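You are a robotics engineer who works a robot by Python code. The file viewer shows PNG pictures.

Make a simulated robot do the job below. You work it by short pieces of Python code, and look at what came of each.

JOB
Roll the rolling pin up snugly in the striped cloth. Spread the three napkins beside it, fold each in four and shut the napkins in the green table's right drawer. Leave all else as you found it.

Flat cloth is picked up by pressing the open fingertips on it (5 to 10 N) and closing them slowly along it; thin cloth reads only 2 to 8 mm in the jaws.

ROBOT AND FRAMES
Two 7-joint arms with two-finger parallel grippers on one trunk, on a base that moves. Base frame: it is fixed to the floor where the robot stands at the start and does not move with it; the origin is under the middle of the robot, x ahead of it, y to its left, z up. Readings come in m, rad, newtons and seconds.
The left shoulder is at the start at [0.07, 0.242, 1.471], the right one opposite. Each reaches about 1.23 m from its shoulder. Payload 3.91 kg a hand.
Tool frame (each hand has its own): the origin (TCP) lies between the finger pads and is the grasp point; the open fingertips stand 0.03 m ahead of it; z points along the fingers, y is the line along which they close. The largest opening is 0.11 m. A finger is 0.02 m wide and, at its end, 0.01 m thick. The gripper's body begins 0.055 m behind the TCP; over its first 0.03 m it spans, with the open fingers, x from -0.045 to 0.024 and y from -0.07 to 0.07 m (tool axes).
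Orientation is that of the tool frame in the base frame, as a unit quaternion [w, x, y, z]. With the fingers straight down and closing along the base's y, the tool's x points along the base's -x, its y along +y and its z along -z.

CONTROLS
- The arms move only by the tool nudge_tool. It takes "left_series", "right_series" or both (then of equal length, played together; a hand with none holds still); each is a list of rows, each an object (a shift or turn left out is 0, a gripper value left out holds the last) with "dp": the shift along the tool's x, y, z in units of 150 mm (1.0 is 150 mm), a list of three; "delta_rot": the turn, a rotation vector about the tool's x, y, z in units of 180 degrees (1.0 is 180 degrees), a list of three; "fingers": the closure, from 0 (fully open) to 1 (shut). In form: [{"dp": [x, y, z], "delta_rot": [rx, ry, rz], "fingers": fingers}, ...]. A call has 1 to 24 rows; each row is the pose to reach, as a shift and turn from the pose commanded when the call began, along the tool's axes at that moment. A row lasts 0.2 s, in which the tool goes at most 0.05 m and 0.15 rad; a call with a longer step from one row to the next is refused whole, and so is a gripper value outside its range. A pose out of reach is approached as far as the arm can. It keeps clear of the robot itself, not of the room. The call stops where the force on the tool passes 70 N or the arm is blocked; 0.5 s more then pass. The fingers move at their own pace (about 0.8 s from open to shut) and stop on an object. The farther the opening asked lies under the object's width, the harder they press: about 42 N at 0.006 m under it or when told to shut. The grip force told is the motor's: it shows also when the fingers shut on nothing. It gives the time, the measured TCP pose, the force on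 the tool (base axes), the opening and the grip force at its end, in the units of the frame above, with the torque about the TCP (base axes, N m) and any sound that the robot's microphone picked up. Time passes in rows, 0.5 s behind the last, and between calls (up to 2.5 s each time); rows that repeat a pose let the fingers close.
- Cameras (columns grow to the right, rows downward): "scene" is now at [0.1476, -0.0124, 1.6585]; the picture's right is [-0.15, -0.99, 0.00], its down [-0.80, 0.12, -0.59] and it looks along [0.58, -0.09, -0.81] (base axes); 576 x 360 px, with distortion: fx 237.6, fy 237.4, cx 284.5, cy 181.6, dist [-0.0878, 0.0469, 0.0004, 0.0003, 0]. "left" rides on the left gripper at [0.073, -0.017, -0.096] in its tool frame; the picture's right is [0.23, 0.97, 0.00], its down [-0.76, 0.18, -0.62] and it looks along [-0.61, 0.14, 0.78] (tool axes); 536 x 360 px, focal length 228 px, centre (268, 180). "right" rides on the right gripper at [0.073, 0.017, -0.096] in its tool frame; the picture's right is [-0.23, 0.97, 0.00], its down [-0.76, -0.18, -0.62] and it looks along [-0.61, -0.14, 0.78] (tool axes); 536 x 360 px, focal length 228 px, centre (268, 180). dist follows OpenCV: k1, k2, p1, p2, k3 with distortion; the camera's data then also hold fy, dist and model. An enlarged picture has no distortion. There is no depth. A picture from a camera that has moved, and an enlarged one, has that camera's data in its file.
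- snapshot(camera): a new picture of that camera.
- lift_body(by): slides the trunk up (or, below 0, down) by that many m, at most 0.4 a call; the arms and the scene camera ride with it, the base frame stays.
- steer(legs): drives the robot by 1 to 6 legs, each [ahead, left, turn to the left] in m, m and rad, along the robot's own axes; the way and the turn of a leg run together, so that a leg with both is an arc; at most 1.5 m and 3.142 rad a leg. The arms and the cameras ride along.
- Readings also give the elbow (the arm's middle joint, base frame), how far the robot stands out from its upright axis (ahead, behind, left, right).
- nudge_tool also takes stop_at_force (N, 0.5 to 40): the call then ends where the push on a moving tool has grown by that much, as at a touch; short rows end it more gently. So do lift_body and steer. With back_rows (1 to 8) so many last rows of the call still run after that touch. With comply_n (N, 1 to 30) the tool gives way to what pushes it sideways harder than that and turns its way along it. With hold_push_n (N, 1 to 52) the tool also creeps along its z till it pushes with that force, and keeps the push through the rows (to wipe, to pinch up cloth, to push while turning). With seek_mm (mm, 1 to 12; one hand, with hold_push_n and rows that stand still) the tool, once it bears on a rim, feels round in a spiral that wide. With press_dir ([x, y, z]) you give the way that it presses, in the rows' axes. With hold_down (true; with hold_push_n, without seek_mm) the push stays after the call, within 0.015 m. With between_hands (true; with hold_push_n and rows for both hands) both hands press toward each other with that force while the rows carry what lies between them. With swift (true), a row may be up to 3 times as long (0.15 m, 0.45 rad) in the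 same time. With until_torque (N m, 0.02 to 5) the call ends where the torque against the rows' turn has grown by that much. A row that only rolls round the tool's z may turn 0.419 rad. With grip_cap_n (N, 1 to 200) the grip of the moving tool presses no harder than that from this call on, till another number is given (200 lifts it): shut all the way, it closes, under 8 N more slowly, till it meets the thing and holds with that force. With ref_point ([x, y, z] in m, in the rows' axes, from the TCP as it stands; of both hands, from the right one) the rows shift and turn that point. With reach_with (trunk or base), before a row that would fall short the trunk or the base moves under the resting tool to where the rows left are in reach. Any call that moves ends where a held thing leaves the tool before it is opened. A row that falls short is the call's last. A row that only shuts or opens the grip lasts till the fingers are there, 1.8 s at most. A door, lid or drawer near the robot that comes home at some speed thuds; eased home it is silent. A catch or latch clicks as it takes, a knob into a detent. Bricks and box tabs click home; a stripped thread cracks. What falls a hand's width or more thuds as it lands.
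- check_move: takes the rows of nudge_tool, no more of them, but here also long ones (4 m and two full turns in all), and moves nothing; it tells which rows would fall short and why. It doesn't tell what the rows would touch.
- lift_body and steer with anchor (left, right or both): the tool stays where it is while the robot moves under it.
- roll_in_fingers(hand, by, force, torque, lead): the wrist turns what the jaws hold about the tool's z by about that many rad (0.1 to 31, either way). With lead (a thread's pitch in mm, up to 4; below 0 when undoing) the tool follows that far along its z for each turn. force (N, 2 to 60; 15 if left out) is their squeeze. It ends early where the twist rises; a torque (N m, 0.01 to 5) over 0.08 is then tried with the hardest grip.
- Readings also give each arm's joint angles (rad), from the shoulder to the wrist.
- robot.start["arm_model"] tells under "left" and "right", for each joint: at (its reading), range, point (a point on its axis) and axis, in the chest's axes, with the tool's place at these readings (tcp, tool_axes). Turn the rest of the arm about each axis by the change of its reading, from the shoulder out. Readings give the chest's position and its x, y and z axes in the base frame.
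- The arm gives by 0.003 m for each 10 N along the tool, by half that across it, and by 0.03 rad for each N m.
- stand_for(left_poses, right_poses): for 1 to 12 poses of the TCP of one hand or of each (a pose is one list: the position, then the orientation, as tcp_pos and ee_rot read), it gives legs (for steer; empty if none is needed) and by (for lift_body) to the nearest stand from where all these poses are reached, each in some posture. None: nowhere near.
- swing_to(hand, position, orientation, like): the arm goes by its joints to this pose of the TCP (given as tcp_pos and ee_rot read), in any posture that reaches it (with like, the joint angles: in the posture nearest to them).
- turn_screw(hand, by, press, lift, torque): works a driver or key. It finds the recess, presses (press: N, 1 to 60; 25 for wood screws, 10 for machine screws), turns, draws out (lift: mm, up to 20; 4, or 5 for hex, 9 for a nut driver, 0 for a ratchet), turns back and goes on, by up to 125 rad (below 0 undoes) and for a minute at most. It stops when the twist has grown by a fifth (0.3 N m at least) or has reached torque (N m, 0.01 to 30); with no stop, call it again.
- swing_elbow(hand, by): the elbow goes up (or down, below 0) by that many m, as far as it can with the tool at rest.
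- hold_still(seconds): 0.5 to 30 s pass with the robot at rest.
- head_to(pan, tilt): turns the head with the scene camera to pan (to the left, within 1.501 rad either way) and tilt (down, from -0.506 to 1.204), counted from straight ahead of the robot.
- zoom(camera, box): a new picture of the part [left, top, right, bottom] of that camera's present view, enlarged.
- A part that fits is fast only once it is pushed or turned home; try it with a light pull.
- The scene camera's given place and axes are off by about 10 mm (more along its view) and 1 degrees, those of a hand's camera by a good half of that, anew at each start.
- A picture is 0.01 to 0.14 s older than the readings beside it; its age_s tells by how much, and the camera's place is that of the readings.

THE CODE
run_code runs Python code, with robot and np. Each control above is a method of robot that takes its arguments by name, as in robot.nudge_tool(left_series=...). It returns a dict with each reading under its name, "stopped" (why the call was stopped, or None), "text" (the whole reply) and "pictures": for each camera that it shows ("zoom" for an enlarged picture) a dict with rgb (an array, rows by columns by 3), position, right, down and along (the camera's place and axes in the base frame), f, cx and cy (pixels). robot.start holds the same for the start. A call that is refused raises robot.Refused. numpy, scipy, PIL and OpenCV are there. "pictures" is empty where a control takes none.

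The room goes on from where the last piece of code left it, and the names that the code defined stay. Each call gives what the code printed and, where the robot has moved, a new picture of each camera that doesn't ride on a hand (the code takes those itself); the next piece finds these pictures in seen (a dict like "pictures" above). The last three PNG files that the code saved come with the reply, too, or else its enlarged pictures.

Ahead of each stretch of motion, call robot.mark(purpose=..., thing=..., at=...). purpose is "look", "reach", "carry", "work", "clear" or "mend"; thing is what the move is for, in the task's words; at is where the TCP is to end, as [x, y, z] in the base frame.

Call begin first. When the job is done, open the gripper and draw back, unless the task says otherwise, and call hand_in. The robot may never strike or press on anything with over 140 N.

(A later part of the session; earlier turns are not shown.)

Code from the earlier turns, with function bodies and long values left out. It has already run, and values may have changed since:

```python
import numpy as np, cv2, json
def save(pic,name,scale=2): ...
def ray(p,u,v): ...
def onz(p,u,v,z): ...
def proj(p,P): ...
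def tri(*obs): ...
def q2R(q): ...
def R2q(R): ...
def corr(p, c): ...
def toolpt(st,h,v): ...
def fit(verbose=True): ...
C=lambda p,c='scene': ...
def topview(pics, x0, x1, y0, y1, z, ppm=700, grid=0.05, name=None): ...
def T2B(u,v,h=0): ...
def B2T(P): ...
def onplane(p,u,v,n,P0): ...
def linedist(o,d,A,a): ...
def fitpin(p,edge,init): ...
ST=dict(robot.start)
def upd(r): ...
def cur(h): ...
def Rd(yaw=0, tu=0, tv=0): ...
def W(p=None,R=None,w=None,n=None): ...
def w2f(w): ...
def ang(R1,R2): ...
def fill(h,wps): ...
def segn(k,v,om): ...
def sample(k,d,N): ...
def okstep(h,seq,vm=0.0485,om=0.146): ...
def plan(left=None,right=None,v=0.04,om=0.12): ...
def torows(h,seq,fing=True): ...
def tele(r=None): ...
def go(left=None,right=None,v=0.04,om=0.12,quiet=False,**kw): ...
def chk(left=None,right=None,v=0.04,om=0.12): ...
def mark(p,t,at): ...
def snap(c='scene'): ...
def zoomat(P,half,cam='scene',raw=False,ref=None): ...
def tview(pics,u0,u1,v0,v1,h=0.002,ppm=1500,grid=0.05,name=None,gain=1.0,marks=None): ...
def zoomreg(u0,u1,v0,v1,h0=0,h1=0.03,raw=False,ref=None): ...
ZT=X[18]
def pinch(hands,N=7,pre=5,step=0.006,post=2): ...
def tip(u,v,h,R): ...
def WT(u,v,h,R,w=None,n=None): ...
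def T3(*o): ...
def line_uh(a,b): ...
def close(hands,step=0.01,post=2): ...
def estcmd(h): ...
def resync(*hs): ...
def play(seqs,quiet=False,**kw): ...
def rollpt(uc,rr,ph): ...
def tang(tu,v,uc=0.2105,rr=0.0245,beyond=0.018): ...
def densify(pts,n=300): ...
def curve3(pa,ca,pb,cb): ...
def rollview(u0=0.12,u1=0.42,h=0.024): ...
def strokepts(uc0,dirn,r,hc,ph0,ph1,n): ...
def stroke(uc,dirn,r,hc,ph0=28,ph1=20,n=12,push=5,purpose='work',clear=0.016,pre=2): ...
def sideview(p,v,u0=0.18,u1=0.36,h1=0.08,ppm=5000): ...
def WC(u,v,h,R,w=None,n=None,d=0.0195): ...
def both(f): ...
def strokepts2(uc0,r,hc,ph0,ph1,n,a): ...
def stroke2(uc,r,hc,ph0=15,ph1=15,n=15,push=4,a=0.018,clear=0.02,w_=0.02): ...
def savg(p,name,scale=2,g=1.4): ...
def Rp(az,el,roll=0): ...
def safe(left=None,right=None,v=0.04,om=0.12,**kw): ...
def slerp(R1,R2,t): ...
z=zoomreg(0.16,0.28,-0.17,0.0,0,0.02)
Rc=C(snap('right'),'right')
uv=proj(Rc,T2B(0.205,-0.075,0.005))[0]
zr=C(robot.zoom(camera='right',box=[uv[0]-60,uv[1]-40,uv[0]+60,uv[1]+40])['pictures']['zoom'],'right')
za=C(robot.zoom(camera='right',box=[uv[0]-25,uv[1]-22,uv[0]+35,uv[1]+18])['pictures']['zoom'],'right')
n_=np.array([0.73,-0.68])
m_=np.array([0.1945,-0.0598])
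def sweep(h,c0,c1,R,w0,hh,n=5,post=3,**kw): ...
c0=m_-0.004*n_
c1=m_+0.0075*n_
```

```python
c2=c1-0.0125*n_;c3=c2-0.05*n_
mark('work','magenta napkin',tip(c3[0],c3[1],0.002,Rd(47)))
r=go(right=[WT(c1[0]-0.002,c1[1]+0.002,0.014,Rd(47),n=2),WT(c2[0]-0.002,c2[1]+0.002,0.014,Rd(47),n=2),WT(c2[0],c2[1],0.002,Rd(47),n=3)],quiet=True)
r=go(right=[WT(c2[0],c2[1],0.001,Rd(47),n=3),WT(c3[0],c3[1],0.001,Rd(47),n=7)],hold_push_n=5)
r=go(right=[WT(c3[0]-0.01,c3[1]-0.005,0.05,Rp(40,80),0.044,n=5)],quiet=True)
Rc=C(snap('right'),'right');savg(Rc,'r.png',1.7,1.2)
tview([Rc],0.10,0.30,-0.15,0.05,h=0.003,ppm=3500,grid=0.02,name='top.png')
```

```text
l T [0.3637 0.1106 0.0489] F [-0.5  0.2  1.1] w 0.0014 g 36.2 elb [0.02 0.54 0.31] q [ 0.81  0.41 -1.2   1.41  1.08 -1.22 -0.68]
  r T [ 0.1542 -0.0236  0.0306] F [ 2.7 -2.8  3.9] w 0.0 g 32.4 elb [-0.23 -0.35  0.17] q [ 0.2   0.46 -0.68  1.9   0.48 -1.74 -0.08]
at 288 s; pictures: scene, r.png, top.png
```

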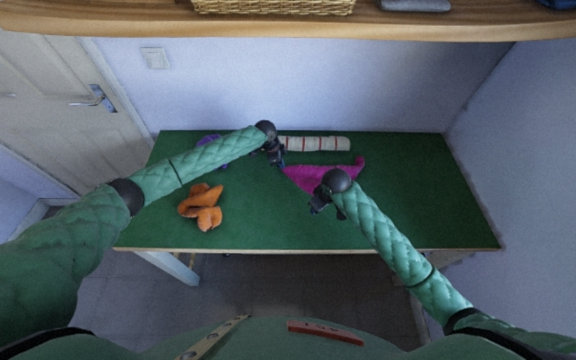

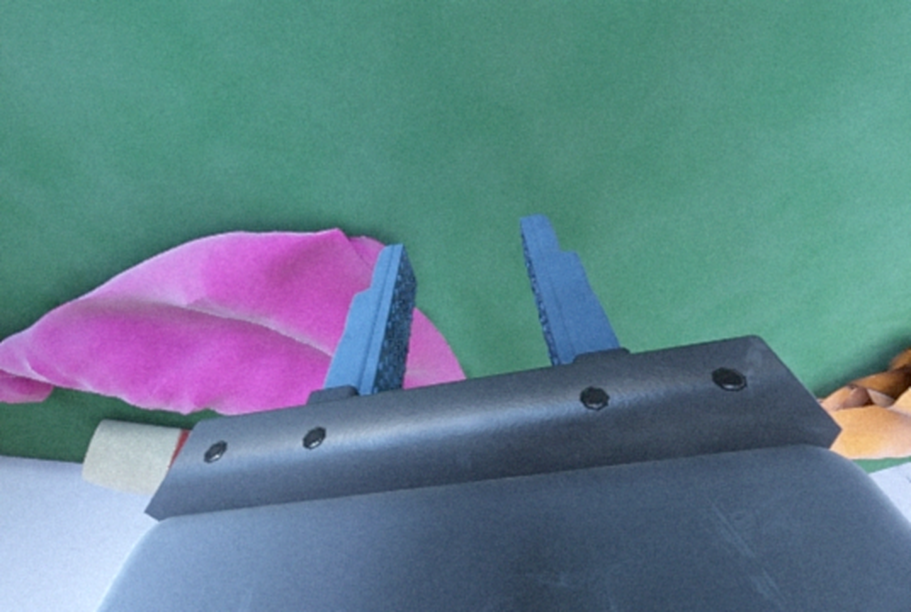

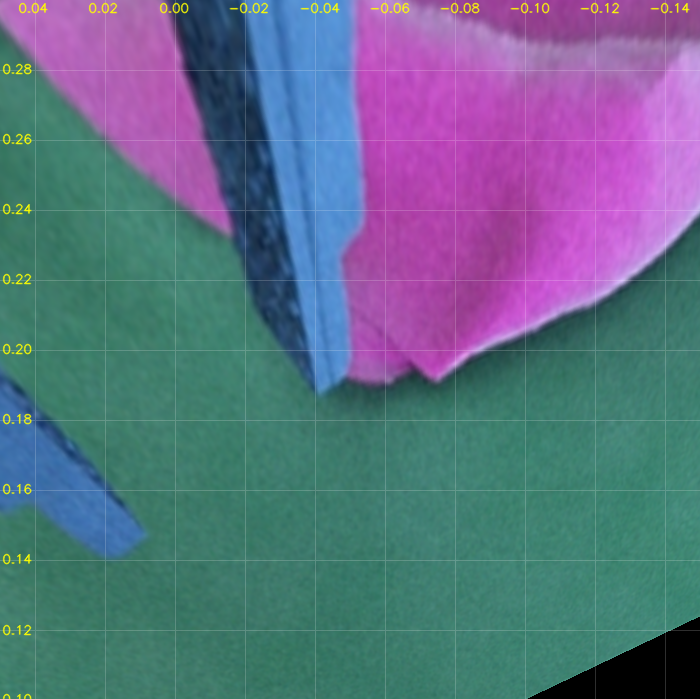

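```python
mark('reach','magenta napkin',tip(0.203,-0.063,0.003,Rd(5)))
r=safe(right=[WT(0.19,-0.058,0.04,Rp(12,86),0.046,n=5),WT(0.202,-0.063,0.007,Rd(5),n=4)],quiet=True)
savg(snap('right'),'r0.png',1.5,1.2)
r=pinch(['right'],N=6,pre=4,step=0.008,post=2)
savg(snap('right'),'r.png',1.5,1.2)
```

```text
l T [0.3638 0.1108 0.0489] F [-0.5  0.1  1.1] w 0.0014 g 35.6 elb [0.02 0.54 0.31] q [ 0.81  0.41 -1.2   1.41  1.08 -1.22 -0.68]
  r T [ 0.2028 -0.0638  0.0335] F [-0.1 -1.9  6.3] w 0.0079 g 18.1 elb [-0.24 -0.29  0.15] q [ 0.16  0.33 -0.45  1.82  0.38 -1.81  0.43]
at 299 s; pictures: scene, r0.png, r.png
```

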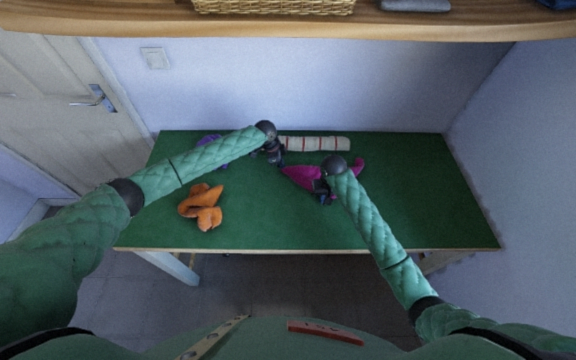

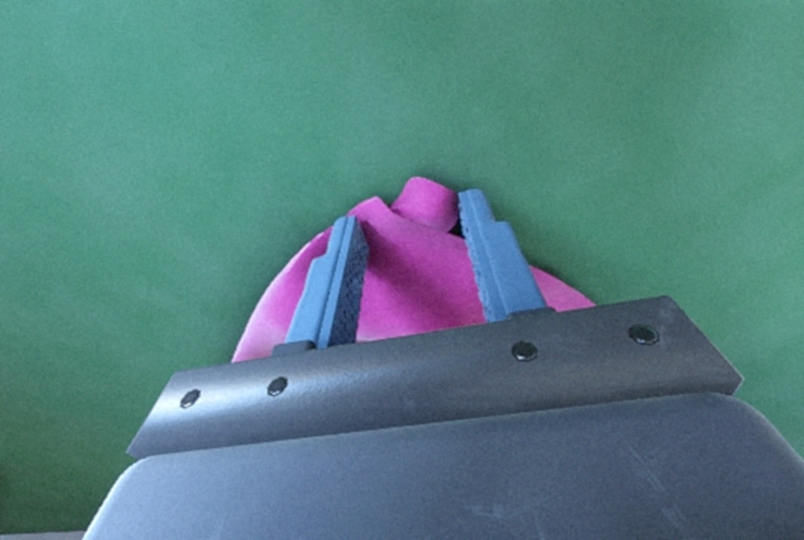

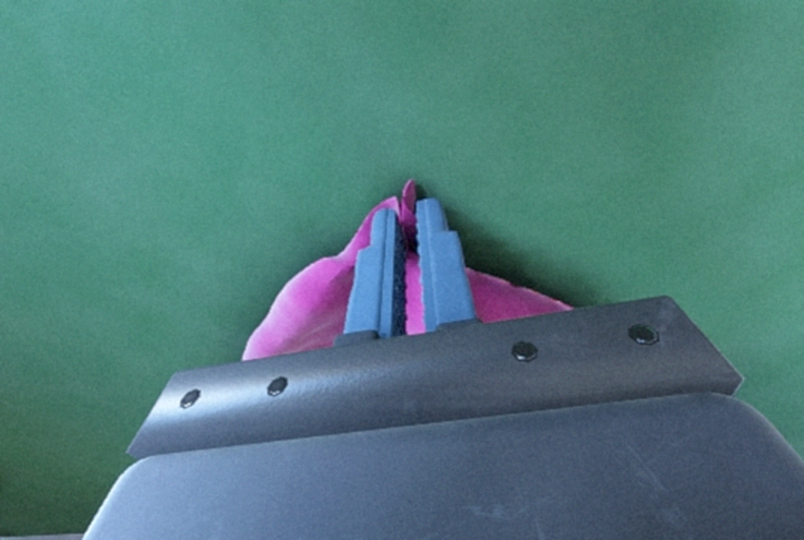

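```python
wl=[WT(0.33,0.09,0.14,Rp(-75,72),n=5),WT(0.22,0.045,0.37,Rp(-45,58),n=10)]
wr=[WT(0.21,-0.095,0.14,Rp(18,80),n=5),WT(0.22,-0.18,0.37,Rp(45,58),n=10)]
mark('work','magenta napkin',wl[-1]['p'])
r=safe(left=wl,right=wr);print(ST['stands out'])
z=zoomreg(0.12,0.3,-0.26,0.12,0,0.4);savg(z,'a.png',1.8,1.3);savg(snap('left'),'l.png',1.2,1.2);savg(snap('right'),'r.png',1.2,1.2)
```

```text
l T [0.2095 0.0547 0.3949] F [-0.7  0.   0.9] w 0.0014 g 35.4 elb [0.03 0.56 0.33] q [ 0.84  0.45 -0.99  2.2   0.78 -1.61  0.55]
  r T [ 0.2071 -0.1914  0.3955] F [ 0.1  0.1 -0.3] w 0.0022 g 41.7 elb [-0.21 -0.47  0.26] q [ 0.27  0.7  -0.09  2.27  1.05 -1.7  -0.11]
[0.67, 0.27, 0.54, 0.69]
at 303 s; pictures: scene, a.png, l.png, r.png
```

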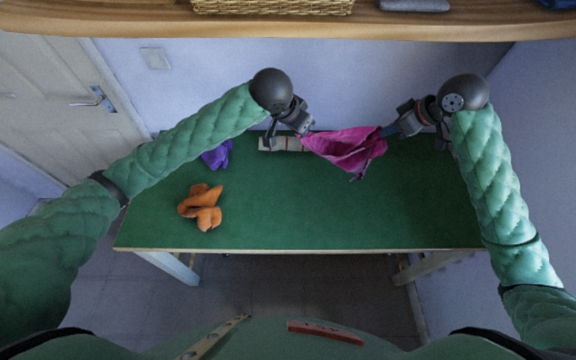

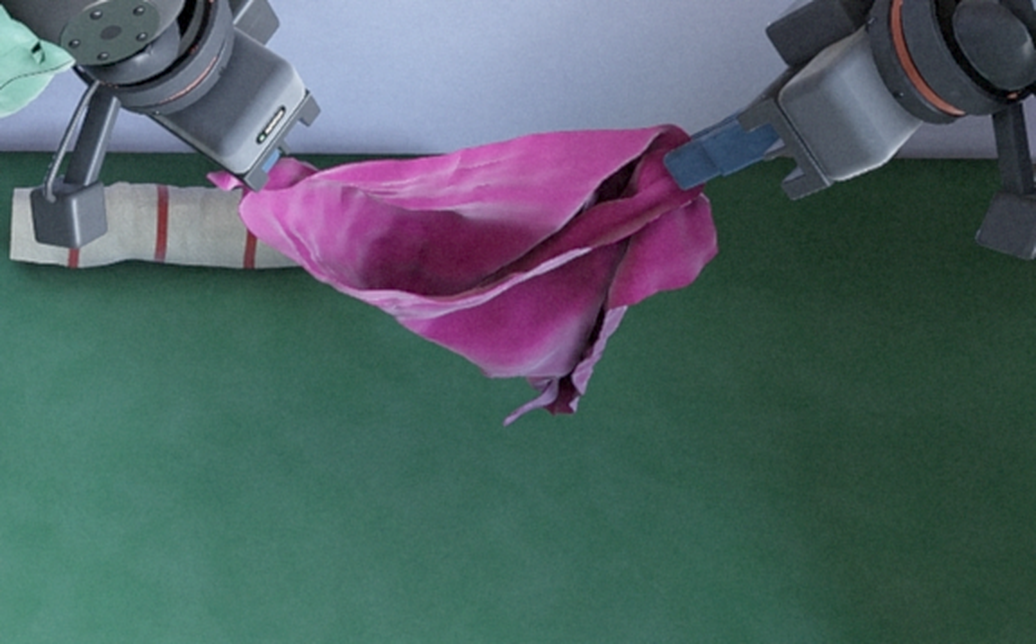

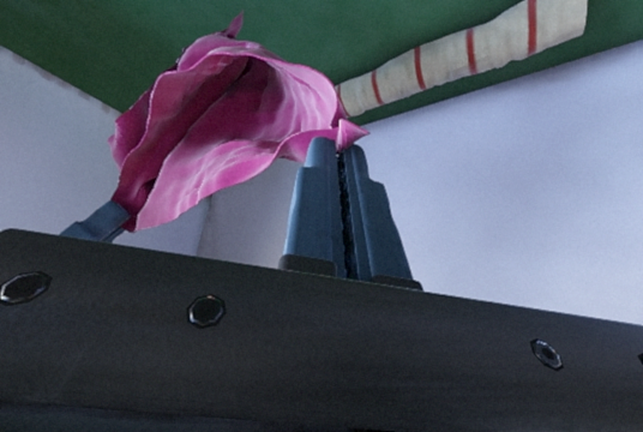

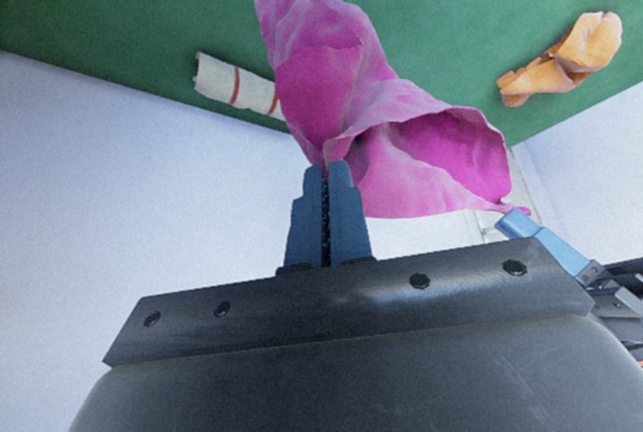

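```python
za=C(robot.zoom(camera='scene',box=[345,115,405,165])['pictures']['zoom']);savg(za,'a.png',1.7,1.4)
zr=C(robot.zoom(camera='right',box=[200,0,400,190])['pictures']['zoom'],'right');savg(zr,'r.png',1.8,1.0)
zl=C(robot.zoom(camera='left',box=[70,0,310,200])['pictures']['zoom'],'left');savg(zl,'l.png',1.8,1.3)
```

```text
at 303 s; pictures: a.png, r.png, l.png
```

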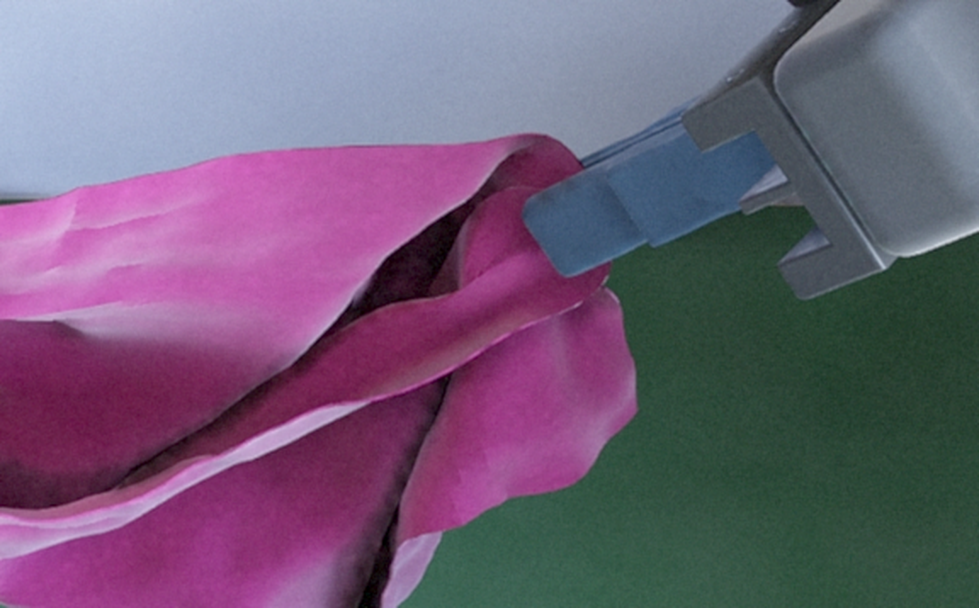

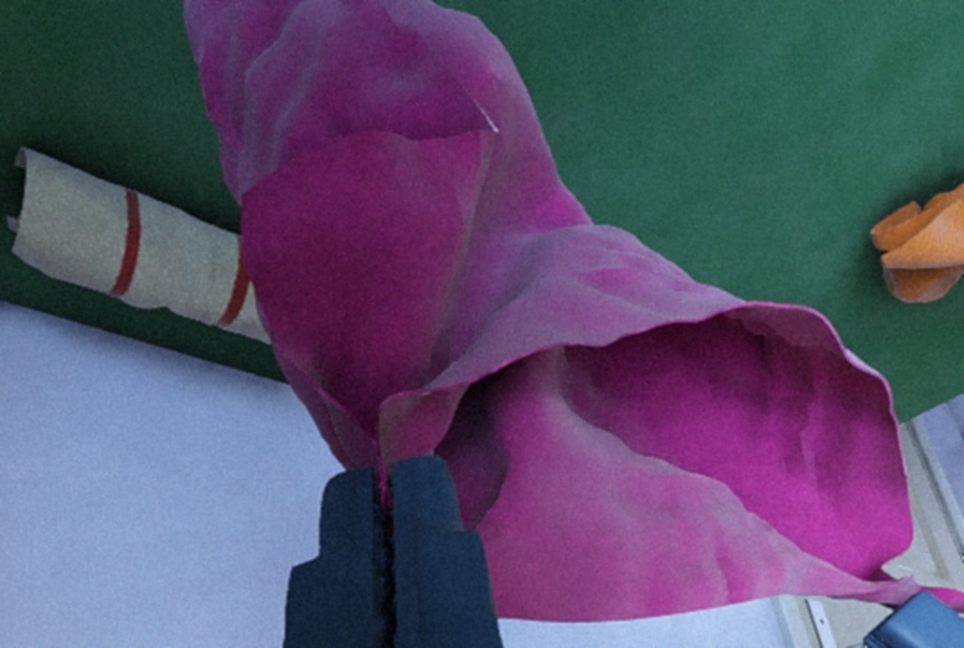

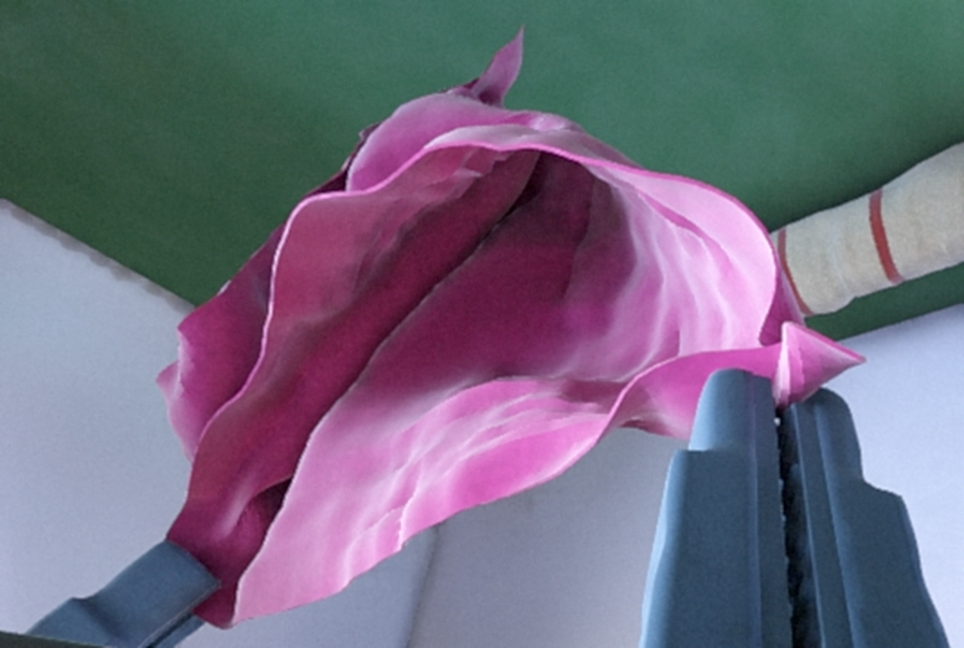

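```python
mark('mend','magenta napkin',tip(0.22,-0.205,0.37,Rp(65,48)))
r=go(right=[W(w=0.0,n=4)],grip_cap_n=3)
r=safe(right=[WT(0.22,-0.205,0.37,Rp(65,48),n=8)],left=[WT(0.22,0.075,0.37,Rp(-52,56),n=8)],stop_at_force=10)
z=zoomreg(0.12,0.3,-0.28,0.14,0,0.4);savg(z,'a.png',1.8,1.3);savg(snap('left'),'l.png',1.2,1.2);savg(snap('right'),'r.png',1.2,1.0)
```

```text
l T [0.2098 0.055  0.3948] F [-0.7  0.1  0.7] w 0.0014 g 35.8 elb [0.03 0.56 0.33] q [ 0.84  0.45 -0.99  2.2   0.78 -1.61  0.55]
  r T [ 0.2069 -0.1911  0.3957] F [ 0.3  0.6 -0.2] w 0.0025 g 5.7 elb [-0.21 -0.47  0.26] q [ 0.27  0.7  -0.09  2.27  1.05 -1.7  -0.11]
  l T [0.2096 0.0883 0.395 ] F [-0.8 -0.2  0.7] w 0.0014 g 35.3 elb [0.01 0.61 0.34] q [ 0.82  0.54 -0.95  2.22  0.87 -1.52  0.4 ]
  r T [ 0.2117 -0.2226  0.3927] F [ 0.2  0.5 -0.3] w 0.0022 g 1.5 elb [-0.24 -0.48  0.26] q [ 0.2   0.71  0.04  2.16  1.35 -1.6  -0.55]
at 307 s; pictures: scene, a.png, l.png, r.png
```

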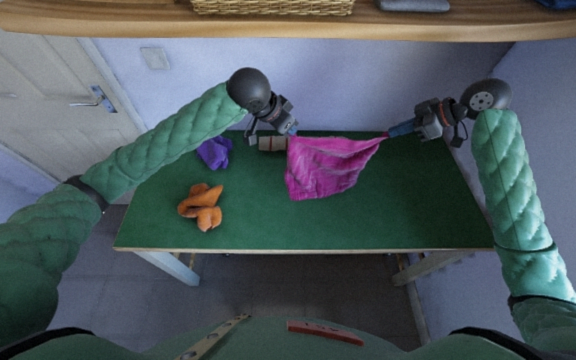

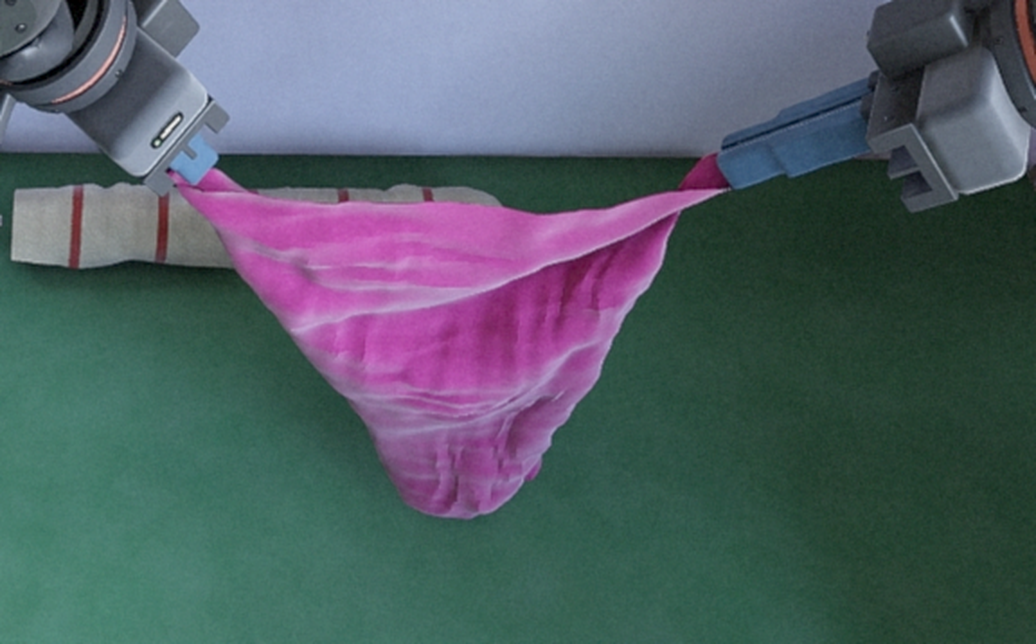

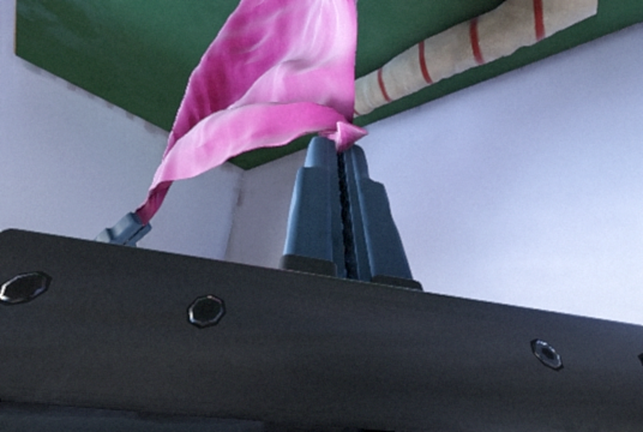

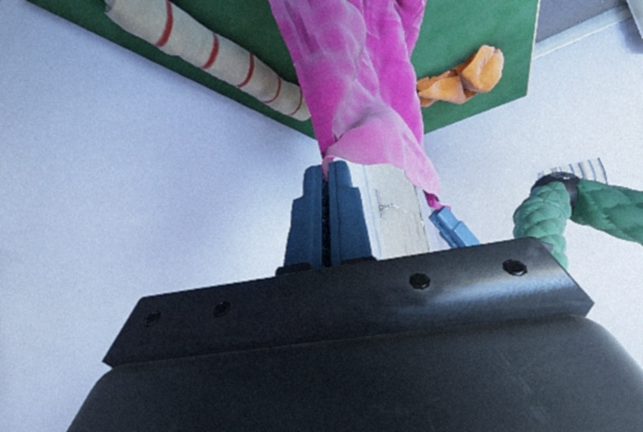

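```python
mark('work','magenta napkin',tip(0.22,-0.235,0.385,Rp(55,50)))
r=go(right=[W(w=0.0,n=3)],grip_cap_n=200,quiet=True)
r=safe(right=[WT(0.22,-0.235,0.385,Rp(55,50),n=8)],left=[WT(0.22,0.10,0.385,Rp(-52,52),n=8)],stop_at_force=2.5)
print([np.round(B2T(toolpt(ST,h,[0,0,.03])),3) for h in('left','right')])
z=zoomreg(0.12,0.3,-0.28,0.16,0,0.4);savg(z,'a.png',1.8,1.3);savg(snap('left'),'l.png',1.2,1.2);savg(snap('right'),'r.png',1.2,1.0)
```

```text
l T [0.2098 0.101  0.4017] F [-0.9 -1.7  0.8] w 0.0014 g 36.1 elb [0.   0.62 0.34] q [ 0.8   0.57 -0.92  2.24  0.87 -1.48  0.39]
  r T [ 0.2105 -0.2364  0.4001] F [ 0.2  2.  -0.1] w 0.0014 g 41.5 elb [-0.25 -0.49  0.26] q [ 0.19  0.73  0.06  2.18  1.31 -1.59 -0.46]
  STOPPED: stopped in row 6 (right hand): the force on the tool changed by as much as was asked; the commanded pose now lies on the row's line, as far along as the tool got
[array([0.221, 0.087, 0.377]), array([ 0.221, -0.219,  0.377])]
at 310 s; pictures: scene, a.png, l.png, r.png
```

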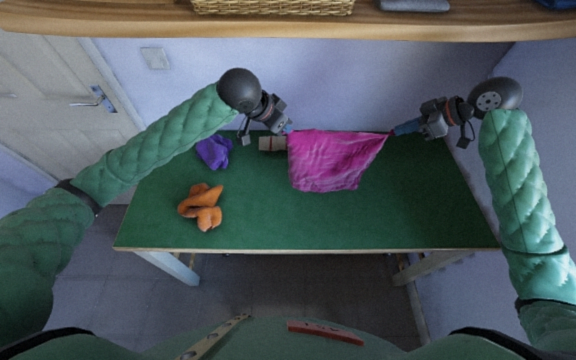

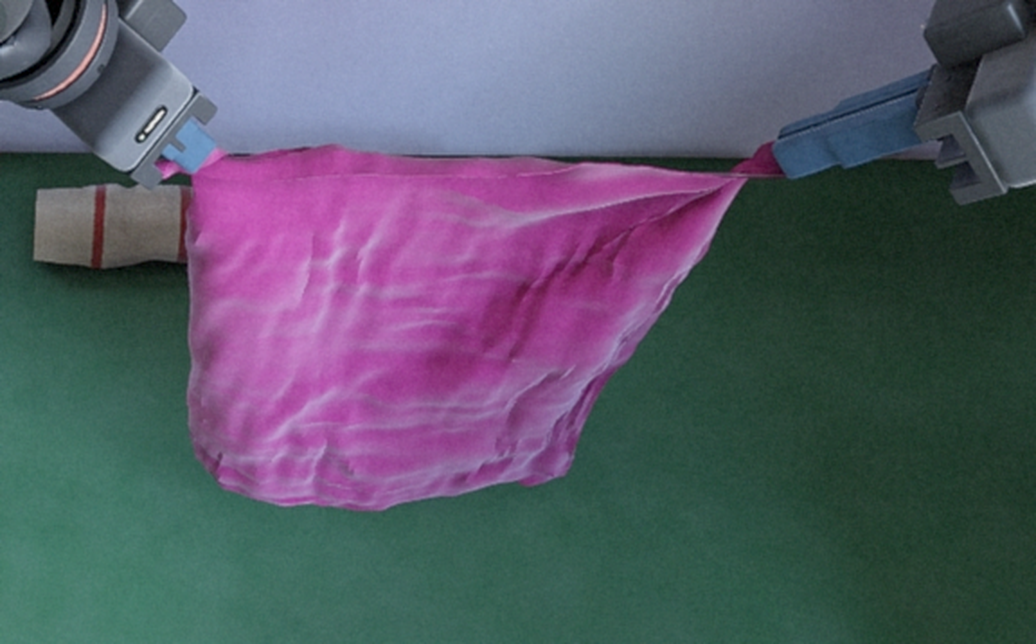

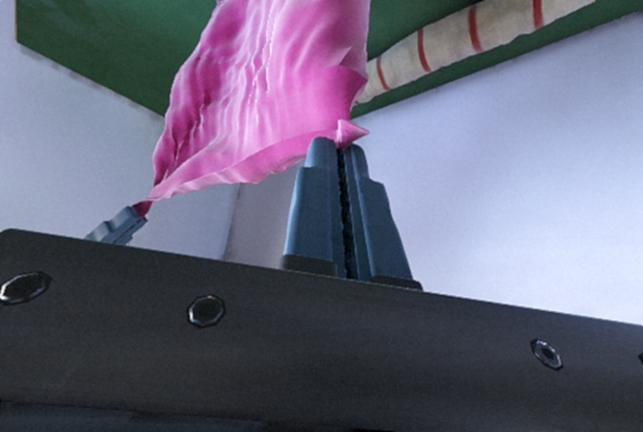

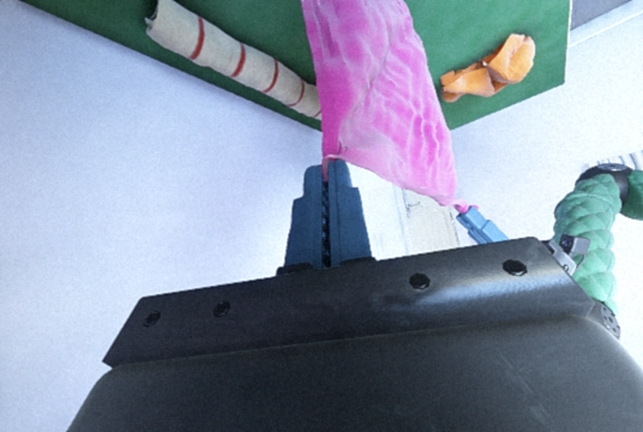

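```python
def laypath(vc,half,uf=0.42,un=0.065,H=0.355,azl=-45,azr=45):
    prof=[(uf-0.07,H+0.01,38,0.55,6),(uf,H-0.005,34,1,5),(uf-0.045,0.27,40,1,4),(uf-0.14,0.165,50,1,4),(un+0.10,0.065,60,1,4),(un,0.009,66,1,5)]
    v0=(B2T(toolpt(ST,'left',[0,0,.03]))[1]+B2T(toolpt(ST,'right',[0,0,.03]))[1])/2
    wl=[WT(u,v0+(vc-v0)*k+half,h,Rp(azl,el),n=n) for u,h,el,k,n in prof];wr=[WT(u,v0+(vc-v0)*k-half,h,Rp(azr,el),n=n) for u,h,el,k,n in prof]
    return wl,wr
wl,wr=laypath(-0.24,0.150)
for w in wl[:3]: print(B2T(w['p']-0.19*w['R'][:,2]))
mark('work','magenta napkin',wl[-1]['p'])
r=safe(left=wl[:2],right=wr[:2]);print(ST['stands out'])
z=zoomreg(0.3,0.5,-0.45,-0.03,0,0.38);savg(z,'a.png',1.5,1.3)
```

```text
[0.2274 0.1108 0.5004]
[0.291 0.039 0.473]
[0.2558 0.0292 0.4114]
  l T [ 0.4022 -0.0718  0.3687] F [-1.3  0.2  0.9] w 0.0014 g 36.0 elb [0.05 0.45 0.3 ] q [ 0.82  0.23 -0.95  1.75  0.52 -1.05  0.35]
  r T [ 0.4    -0.4094  0.3675] F [-0.1  0.7  0.4] w 0.0014 g 42.2 elb [-0.17 -0.46  0.27] q [ 0.36  0.65  0.14  1.66  1.31 -1.36 -0.73]
[0.86, 0.27, 0.42, 0.7]
at 312 s; pictures: scene, a.png
```

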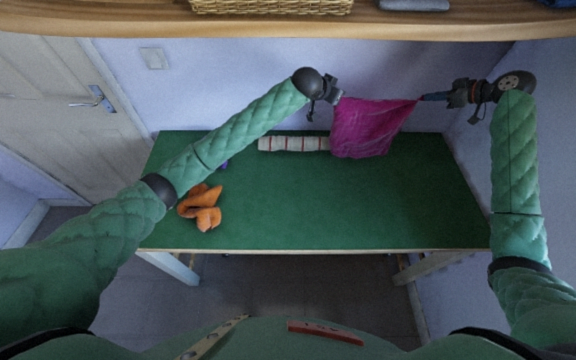

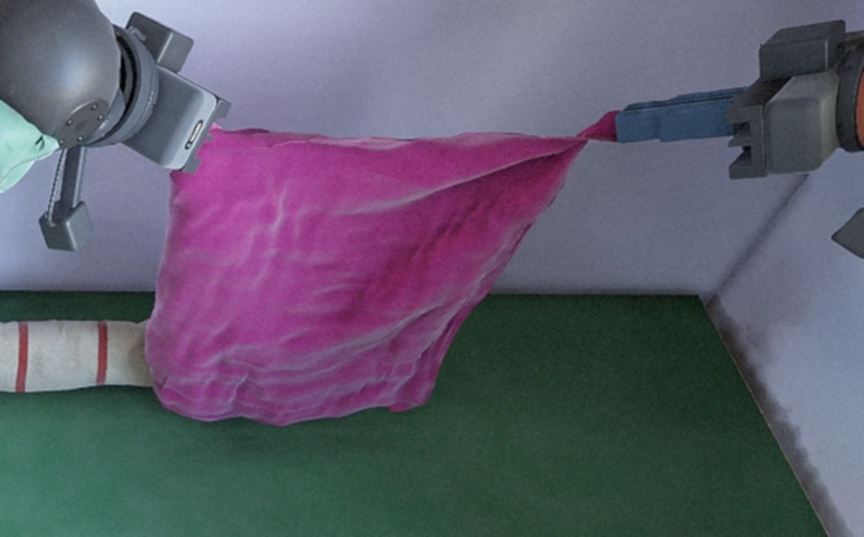

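```python
r=safe(left=wl[2:],right=wr[2:]);print(ST['stands out'])
z=zoomreg(0.0,0.46,-0.48,0.0);tview([z],0.0,0.46,-0.48,0.0,ppm=1700,name='top.png',gain=1.3)
```

```text
l T [ 0.0581 -0.0824  0.0352] F [-0.2 -0.4  2.5] w 0.0014 g 35.6 elb [-0.13  0.46  0.17] q [ 0.41  0.26 -1.29  1.86  0.24 -1.36  0.56]
  r T [ 0.0588 -0.3972  0.0372] F [6.4 1.6 8.9] w 0.0018 g 42.1 elb [-0.5  -0.46  0.25] q [-0.43  0.65  0.2   1.95  0.96 -1.22 -0.77]
[0.52, 0.27, 0.42, 0.66]
at 318 s; pictures: scene, top.png
```

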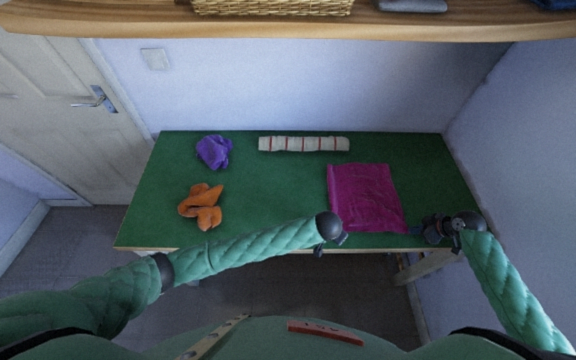

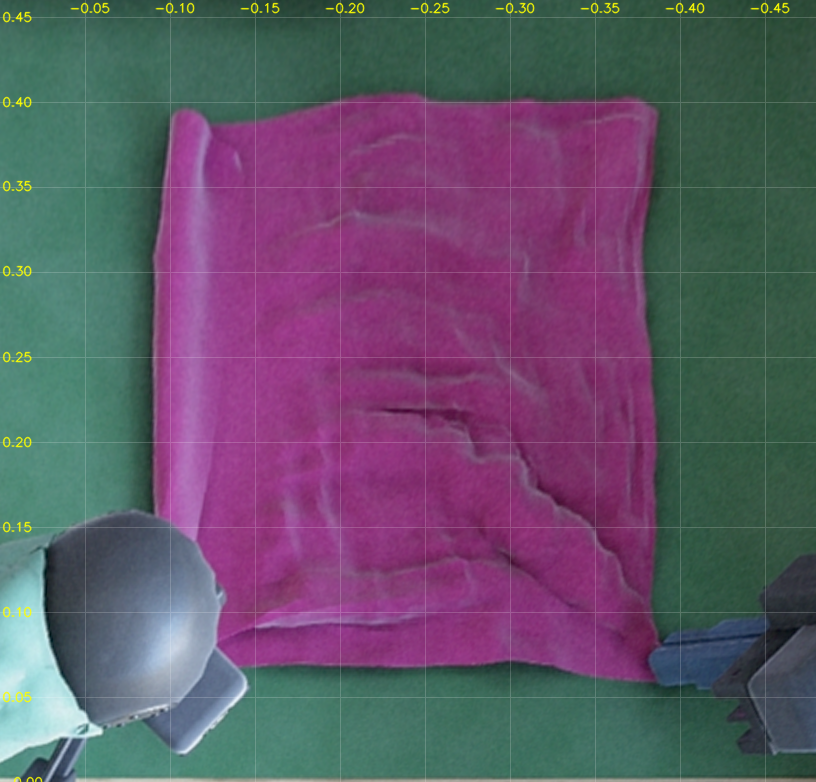

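```python
resync()
mark('clear','magenta napkin',tip(0.08,0.02,0.10,Rp(-40,70)))
r=safe(left=[WT(0.062,-0.087,0.011,Rp(-45,66),0.022,n=3),WT(0.045,-0.065,0.035,Rp(-45,66),0.03,n=3),WT(0.10,0.03,0.11,Rp(-40,72),0.044,n=5)],
       right=[WT(0.063,-0.392,0.012,Rp(45,66),0.022,n=3),WT(0.052,-0.405,0.04,Rp(45,68),0.03,n=3),WT(0.06,-0.41,0.13,Rp(30,75),0.044,n=5)]);print(ST['stands out'])
z=zoomreg(0.0,0.46,-0.48,0.0);tview([z],0.0,0.46,-0.48,0.0,ppm=1900,name='top.png',gain=1.3)
savg(snap('left'),'l.png',1.5,1.2)
```

```text
l T [0.0922 0.0356 0.1396] F [-0.8  0.2  0.8] w 0.0454 g 0.2 elb [-0.11  0.54  0.2 ] q [ 0.48  0.41 -1.14  2.09  0.44 -1.61  0.58]
  r T [ 0.0546 -0.4134  0.1581] F [-0.  -0.2  0.1] w 0.0443 g 0.0 elb [-0.48 -0.5   0.27] q [-0.41  0.73  0.29  2.14  0.87 -1.53 -0.34]
[0.56, 0.27, 0.51, 0.7]
at 322 s; pictures: scene, top.png, l.png
```

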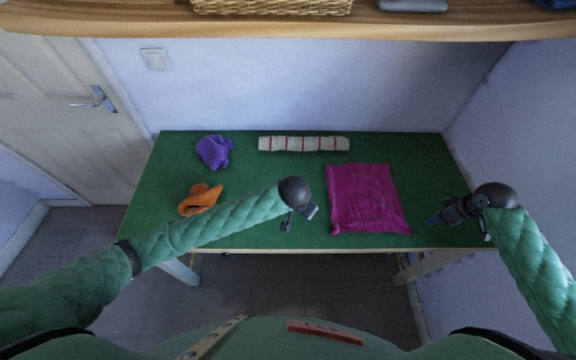

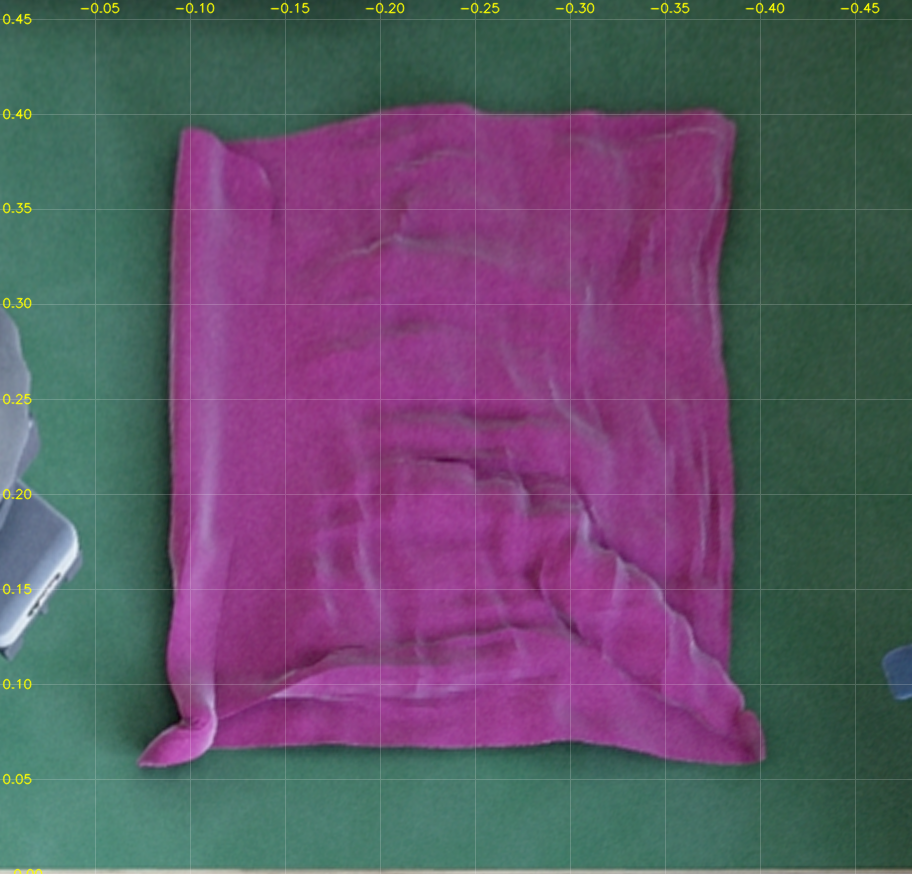

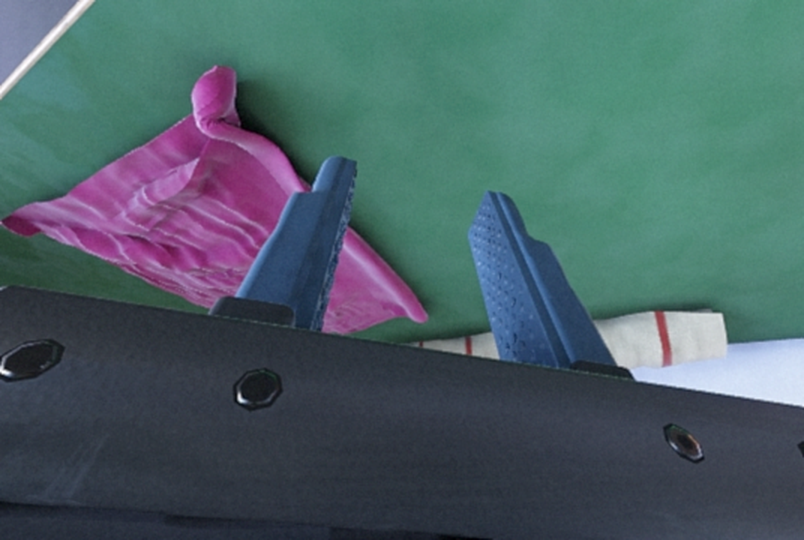

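```python
za=zoomreg(0.04,0.17,-0.26,-0.05,0,0.02);savg(za,'a.png',1.7,1.4)
zb=zoomreg(0.04,0.22,-0.43,-0.22,0,0.02);savg(zb,'b.png',1.7,1.5)
zc=zoomreg(0.28,0.42,-0.42,-0.07,0,0.02);savg(zc,'c.png',1.9,1.6)
```

```text
at 322 s; pictures: a.png, b.png, c.png
```

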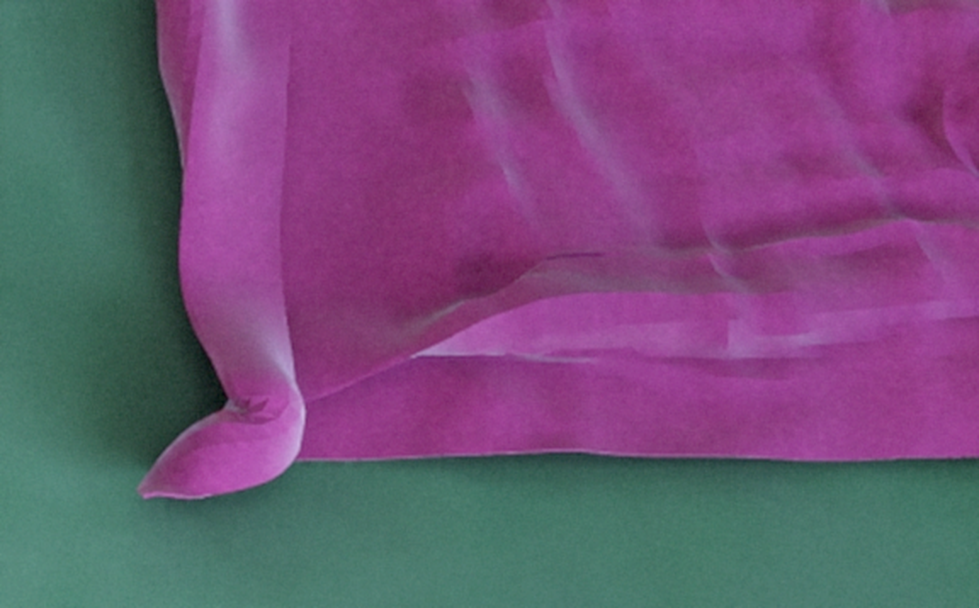

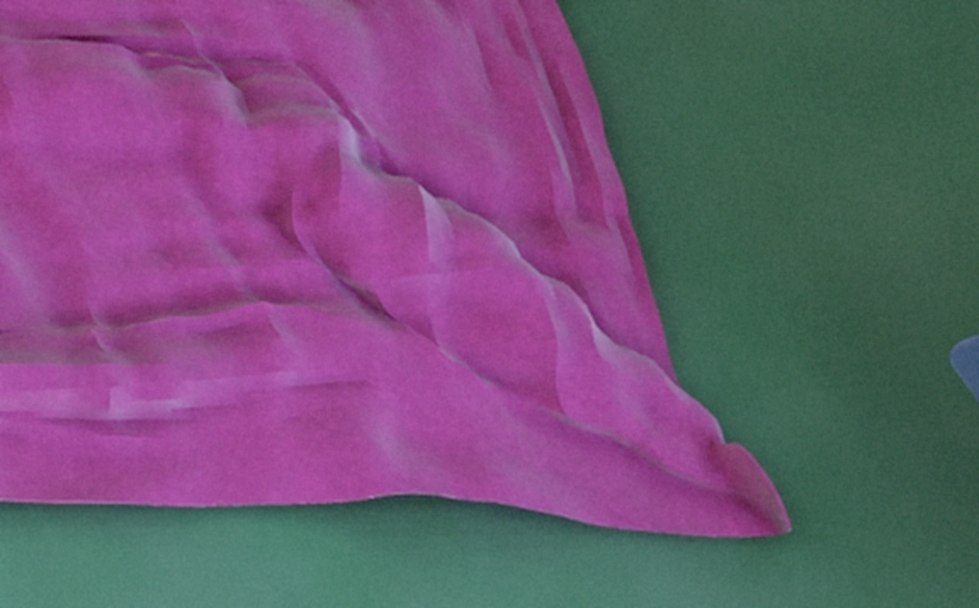

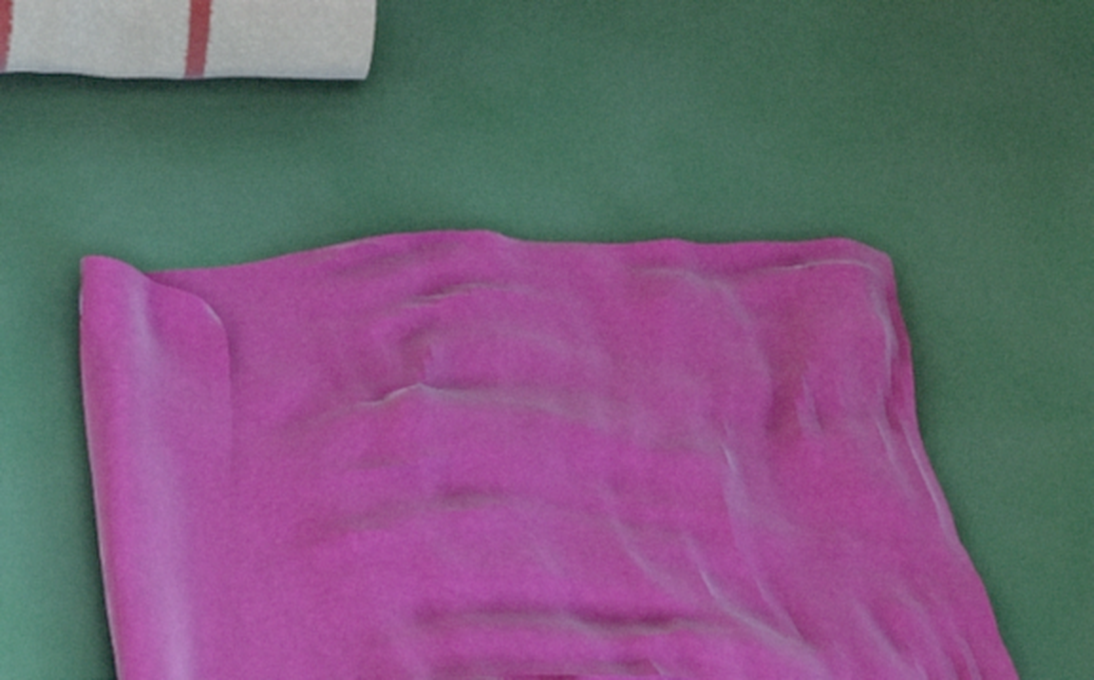

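```python
mark('work','magenta napkin',tip(0.305,-0.045,0.003,Rd(-90)))
r=safe(left=[WT(0.27,-0.10,0.07,Rp(-82,86),0.08,n=7),WT(0.305,-0.124,0.03,Rd(-90),n=3),WT(0.305,-0.124,0.006,Rd(-90),n=3)],quiet=True)
savg(snap('left'),'l.png',1.3,1.2)
r=go(left=[WT(0.305,-0.124,0.004,Rd(-90),n=2),WT(0.305,-0.045,0.003,Rd(-90),n=9)],hold_push_n=2.5)
r=go(left=[WT(0.305,-0.025,0.03,Rd(-90),n=3),WT(0.27,0.04,0.10,Rp(-80,80),0.044,n=4)],quiet=True)
z=zoomreg(0.0,0.46,-0.46,0.02);tview([z],0.0,0.46,-0.46,0.02,ppm=1900,name='top.png',gain=1.3)
```

```text
l T [ 0.3056 -0.0443  0.0311] F [-0.6  0.3  0.7] w 0.0803 g 0.0 elb [0.05 0.39 0.29] q [ 0.82  0.13 -1.3   1.3   0.81 -1.49 -0.47]
  r T [ 0.0548 -0.4132  0.1584] F [0.1 0.1 0.4] w 0.0443 g 0.1 elb [-0.48 -0.5   0.27] q [-0.41  0.73  0.3   2.15  0.87 -1.53 -0.34]
at 330 s; pictures: scene, l.png, top.png
```

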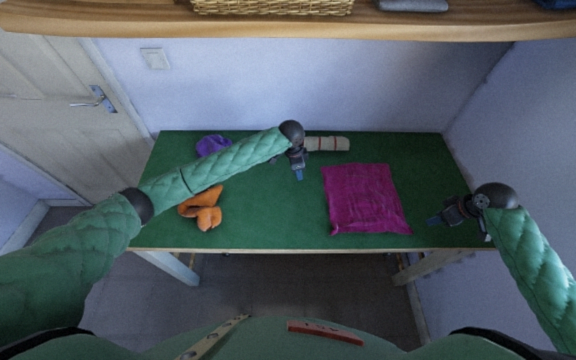

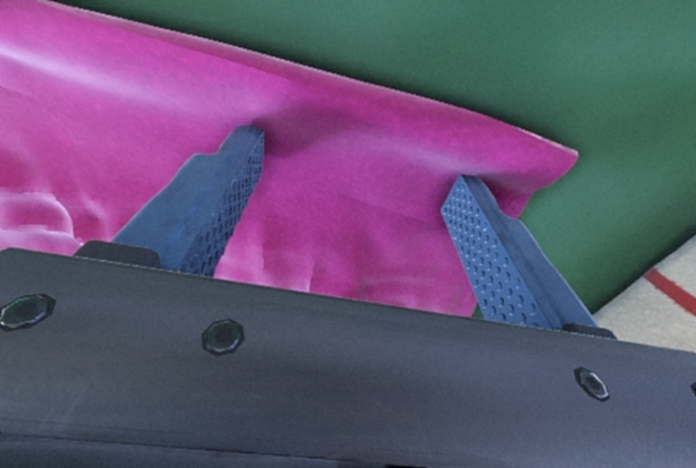

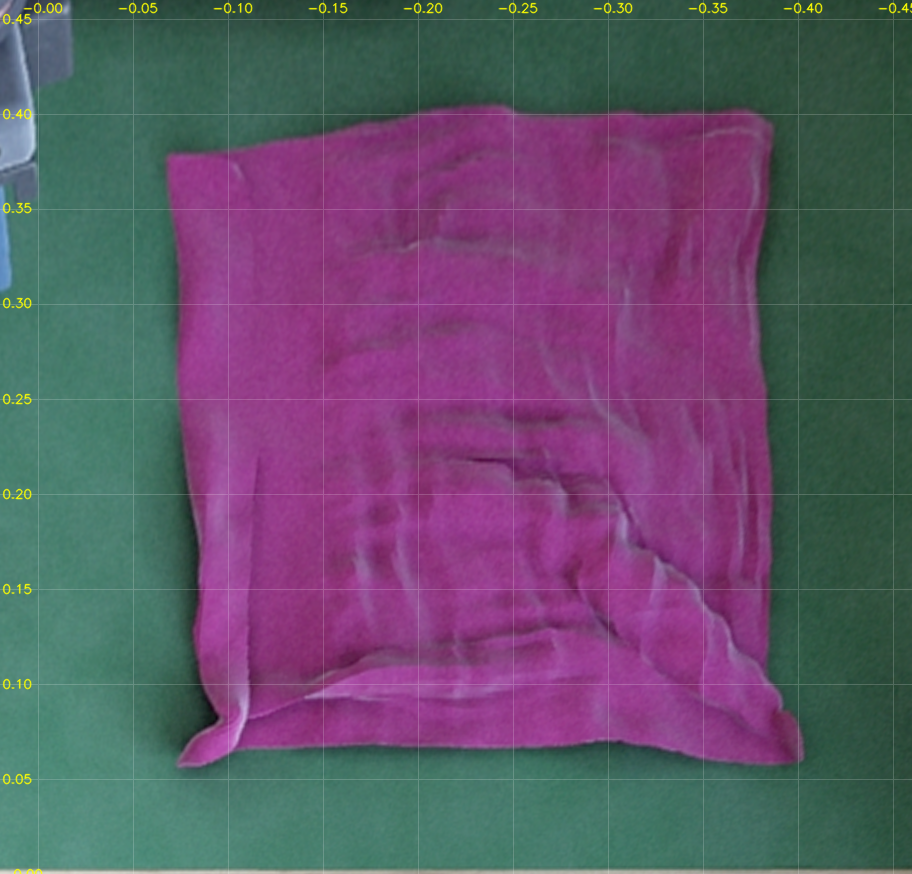

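```python
mark('work','magenta napkin',tip(0.305,-0.03,0.003,Rd(-90)))
r=safe(left=[WT(0.305,-0.08,0.05,Rd(-90),0.10,n=5),WT(0.305,-0.101,0.02,Rd(-90),n=2),WT(0.305,-0.101,0.004,Rd(-90),n=3)],quiet=True)
r=go(left=[WT(0.305,-0.101,0.003,Rd(-90),n=5),WT(0.305,-0.066,0.003,Rd(-90),n=7)],hold_push_n=7)
savg(snap('left'),'l.png',1.5,1.2)
z=zoomreg(0.0,0.46,-0.46,0.02);tview([z],0.0,0.46,-0.46,0.02,ppm=1600,name='top.png',gain=1.3)
```

```text
l T [ 0.3052 -0.0681  0.0321] F [-0.8 -3.6  5.5] w 0.1001 g 0.0 elb [0.05 0.37 0.29] q [ 0.82  0.09 -1.3   1.26  0.81 -1.48 -0.48]
  r T [ 0.0548 -0.4132  0.1583] F [-0.1  0.   0.1] w 0.0443 g 0.1 elb [-0.48 -0.5   0.27] q [-0.41  0.73  0.29  2.15  0.87 -1.53 -0.34]
at 335 s; pictures: scene, l.png, top.png
```

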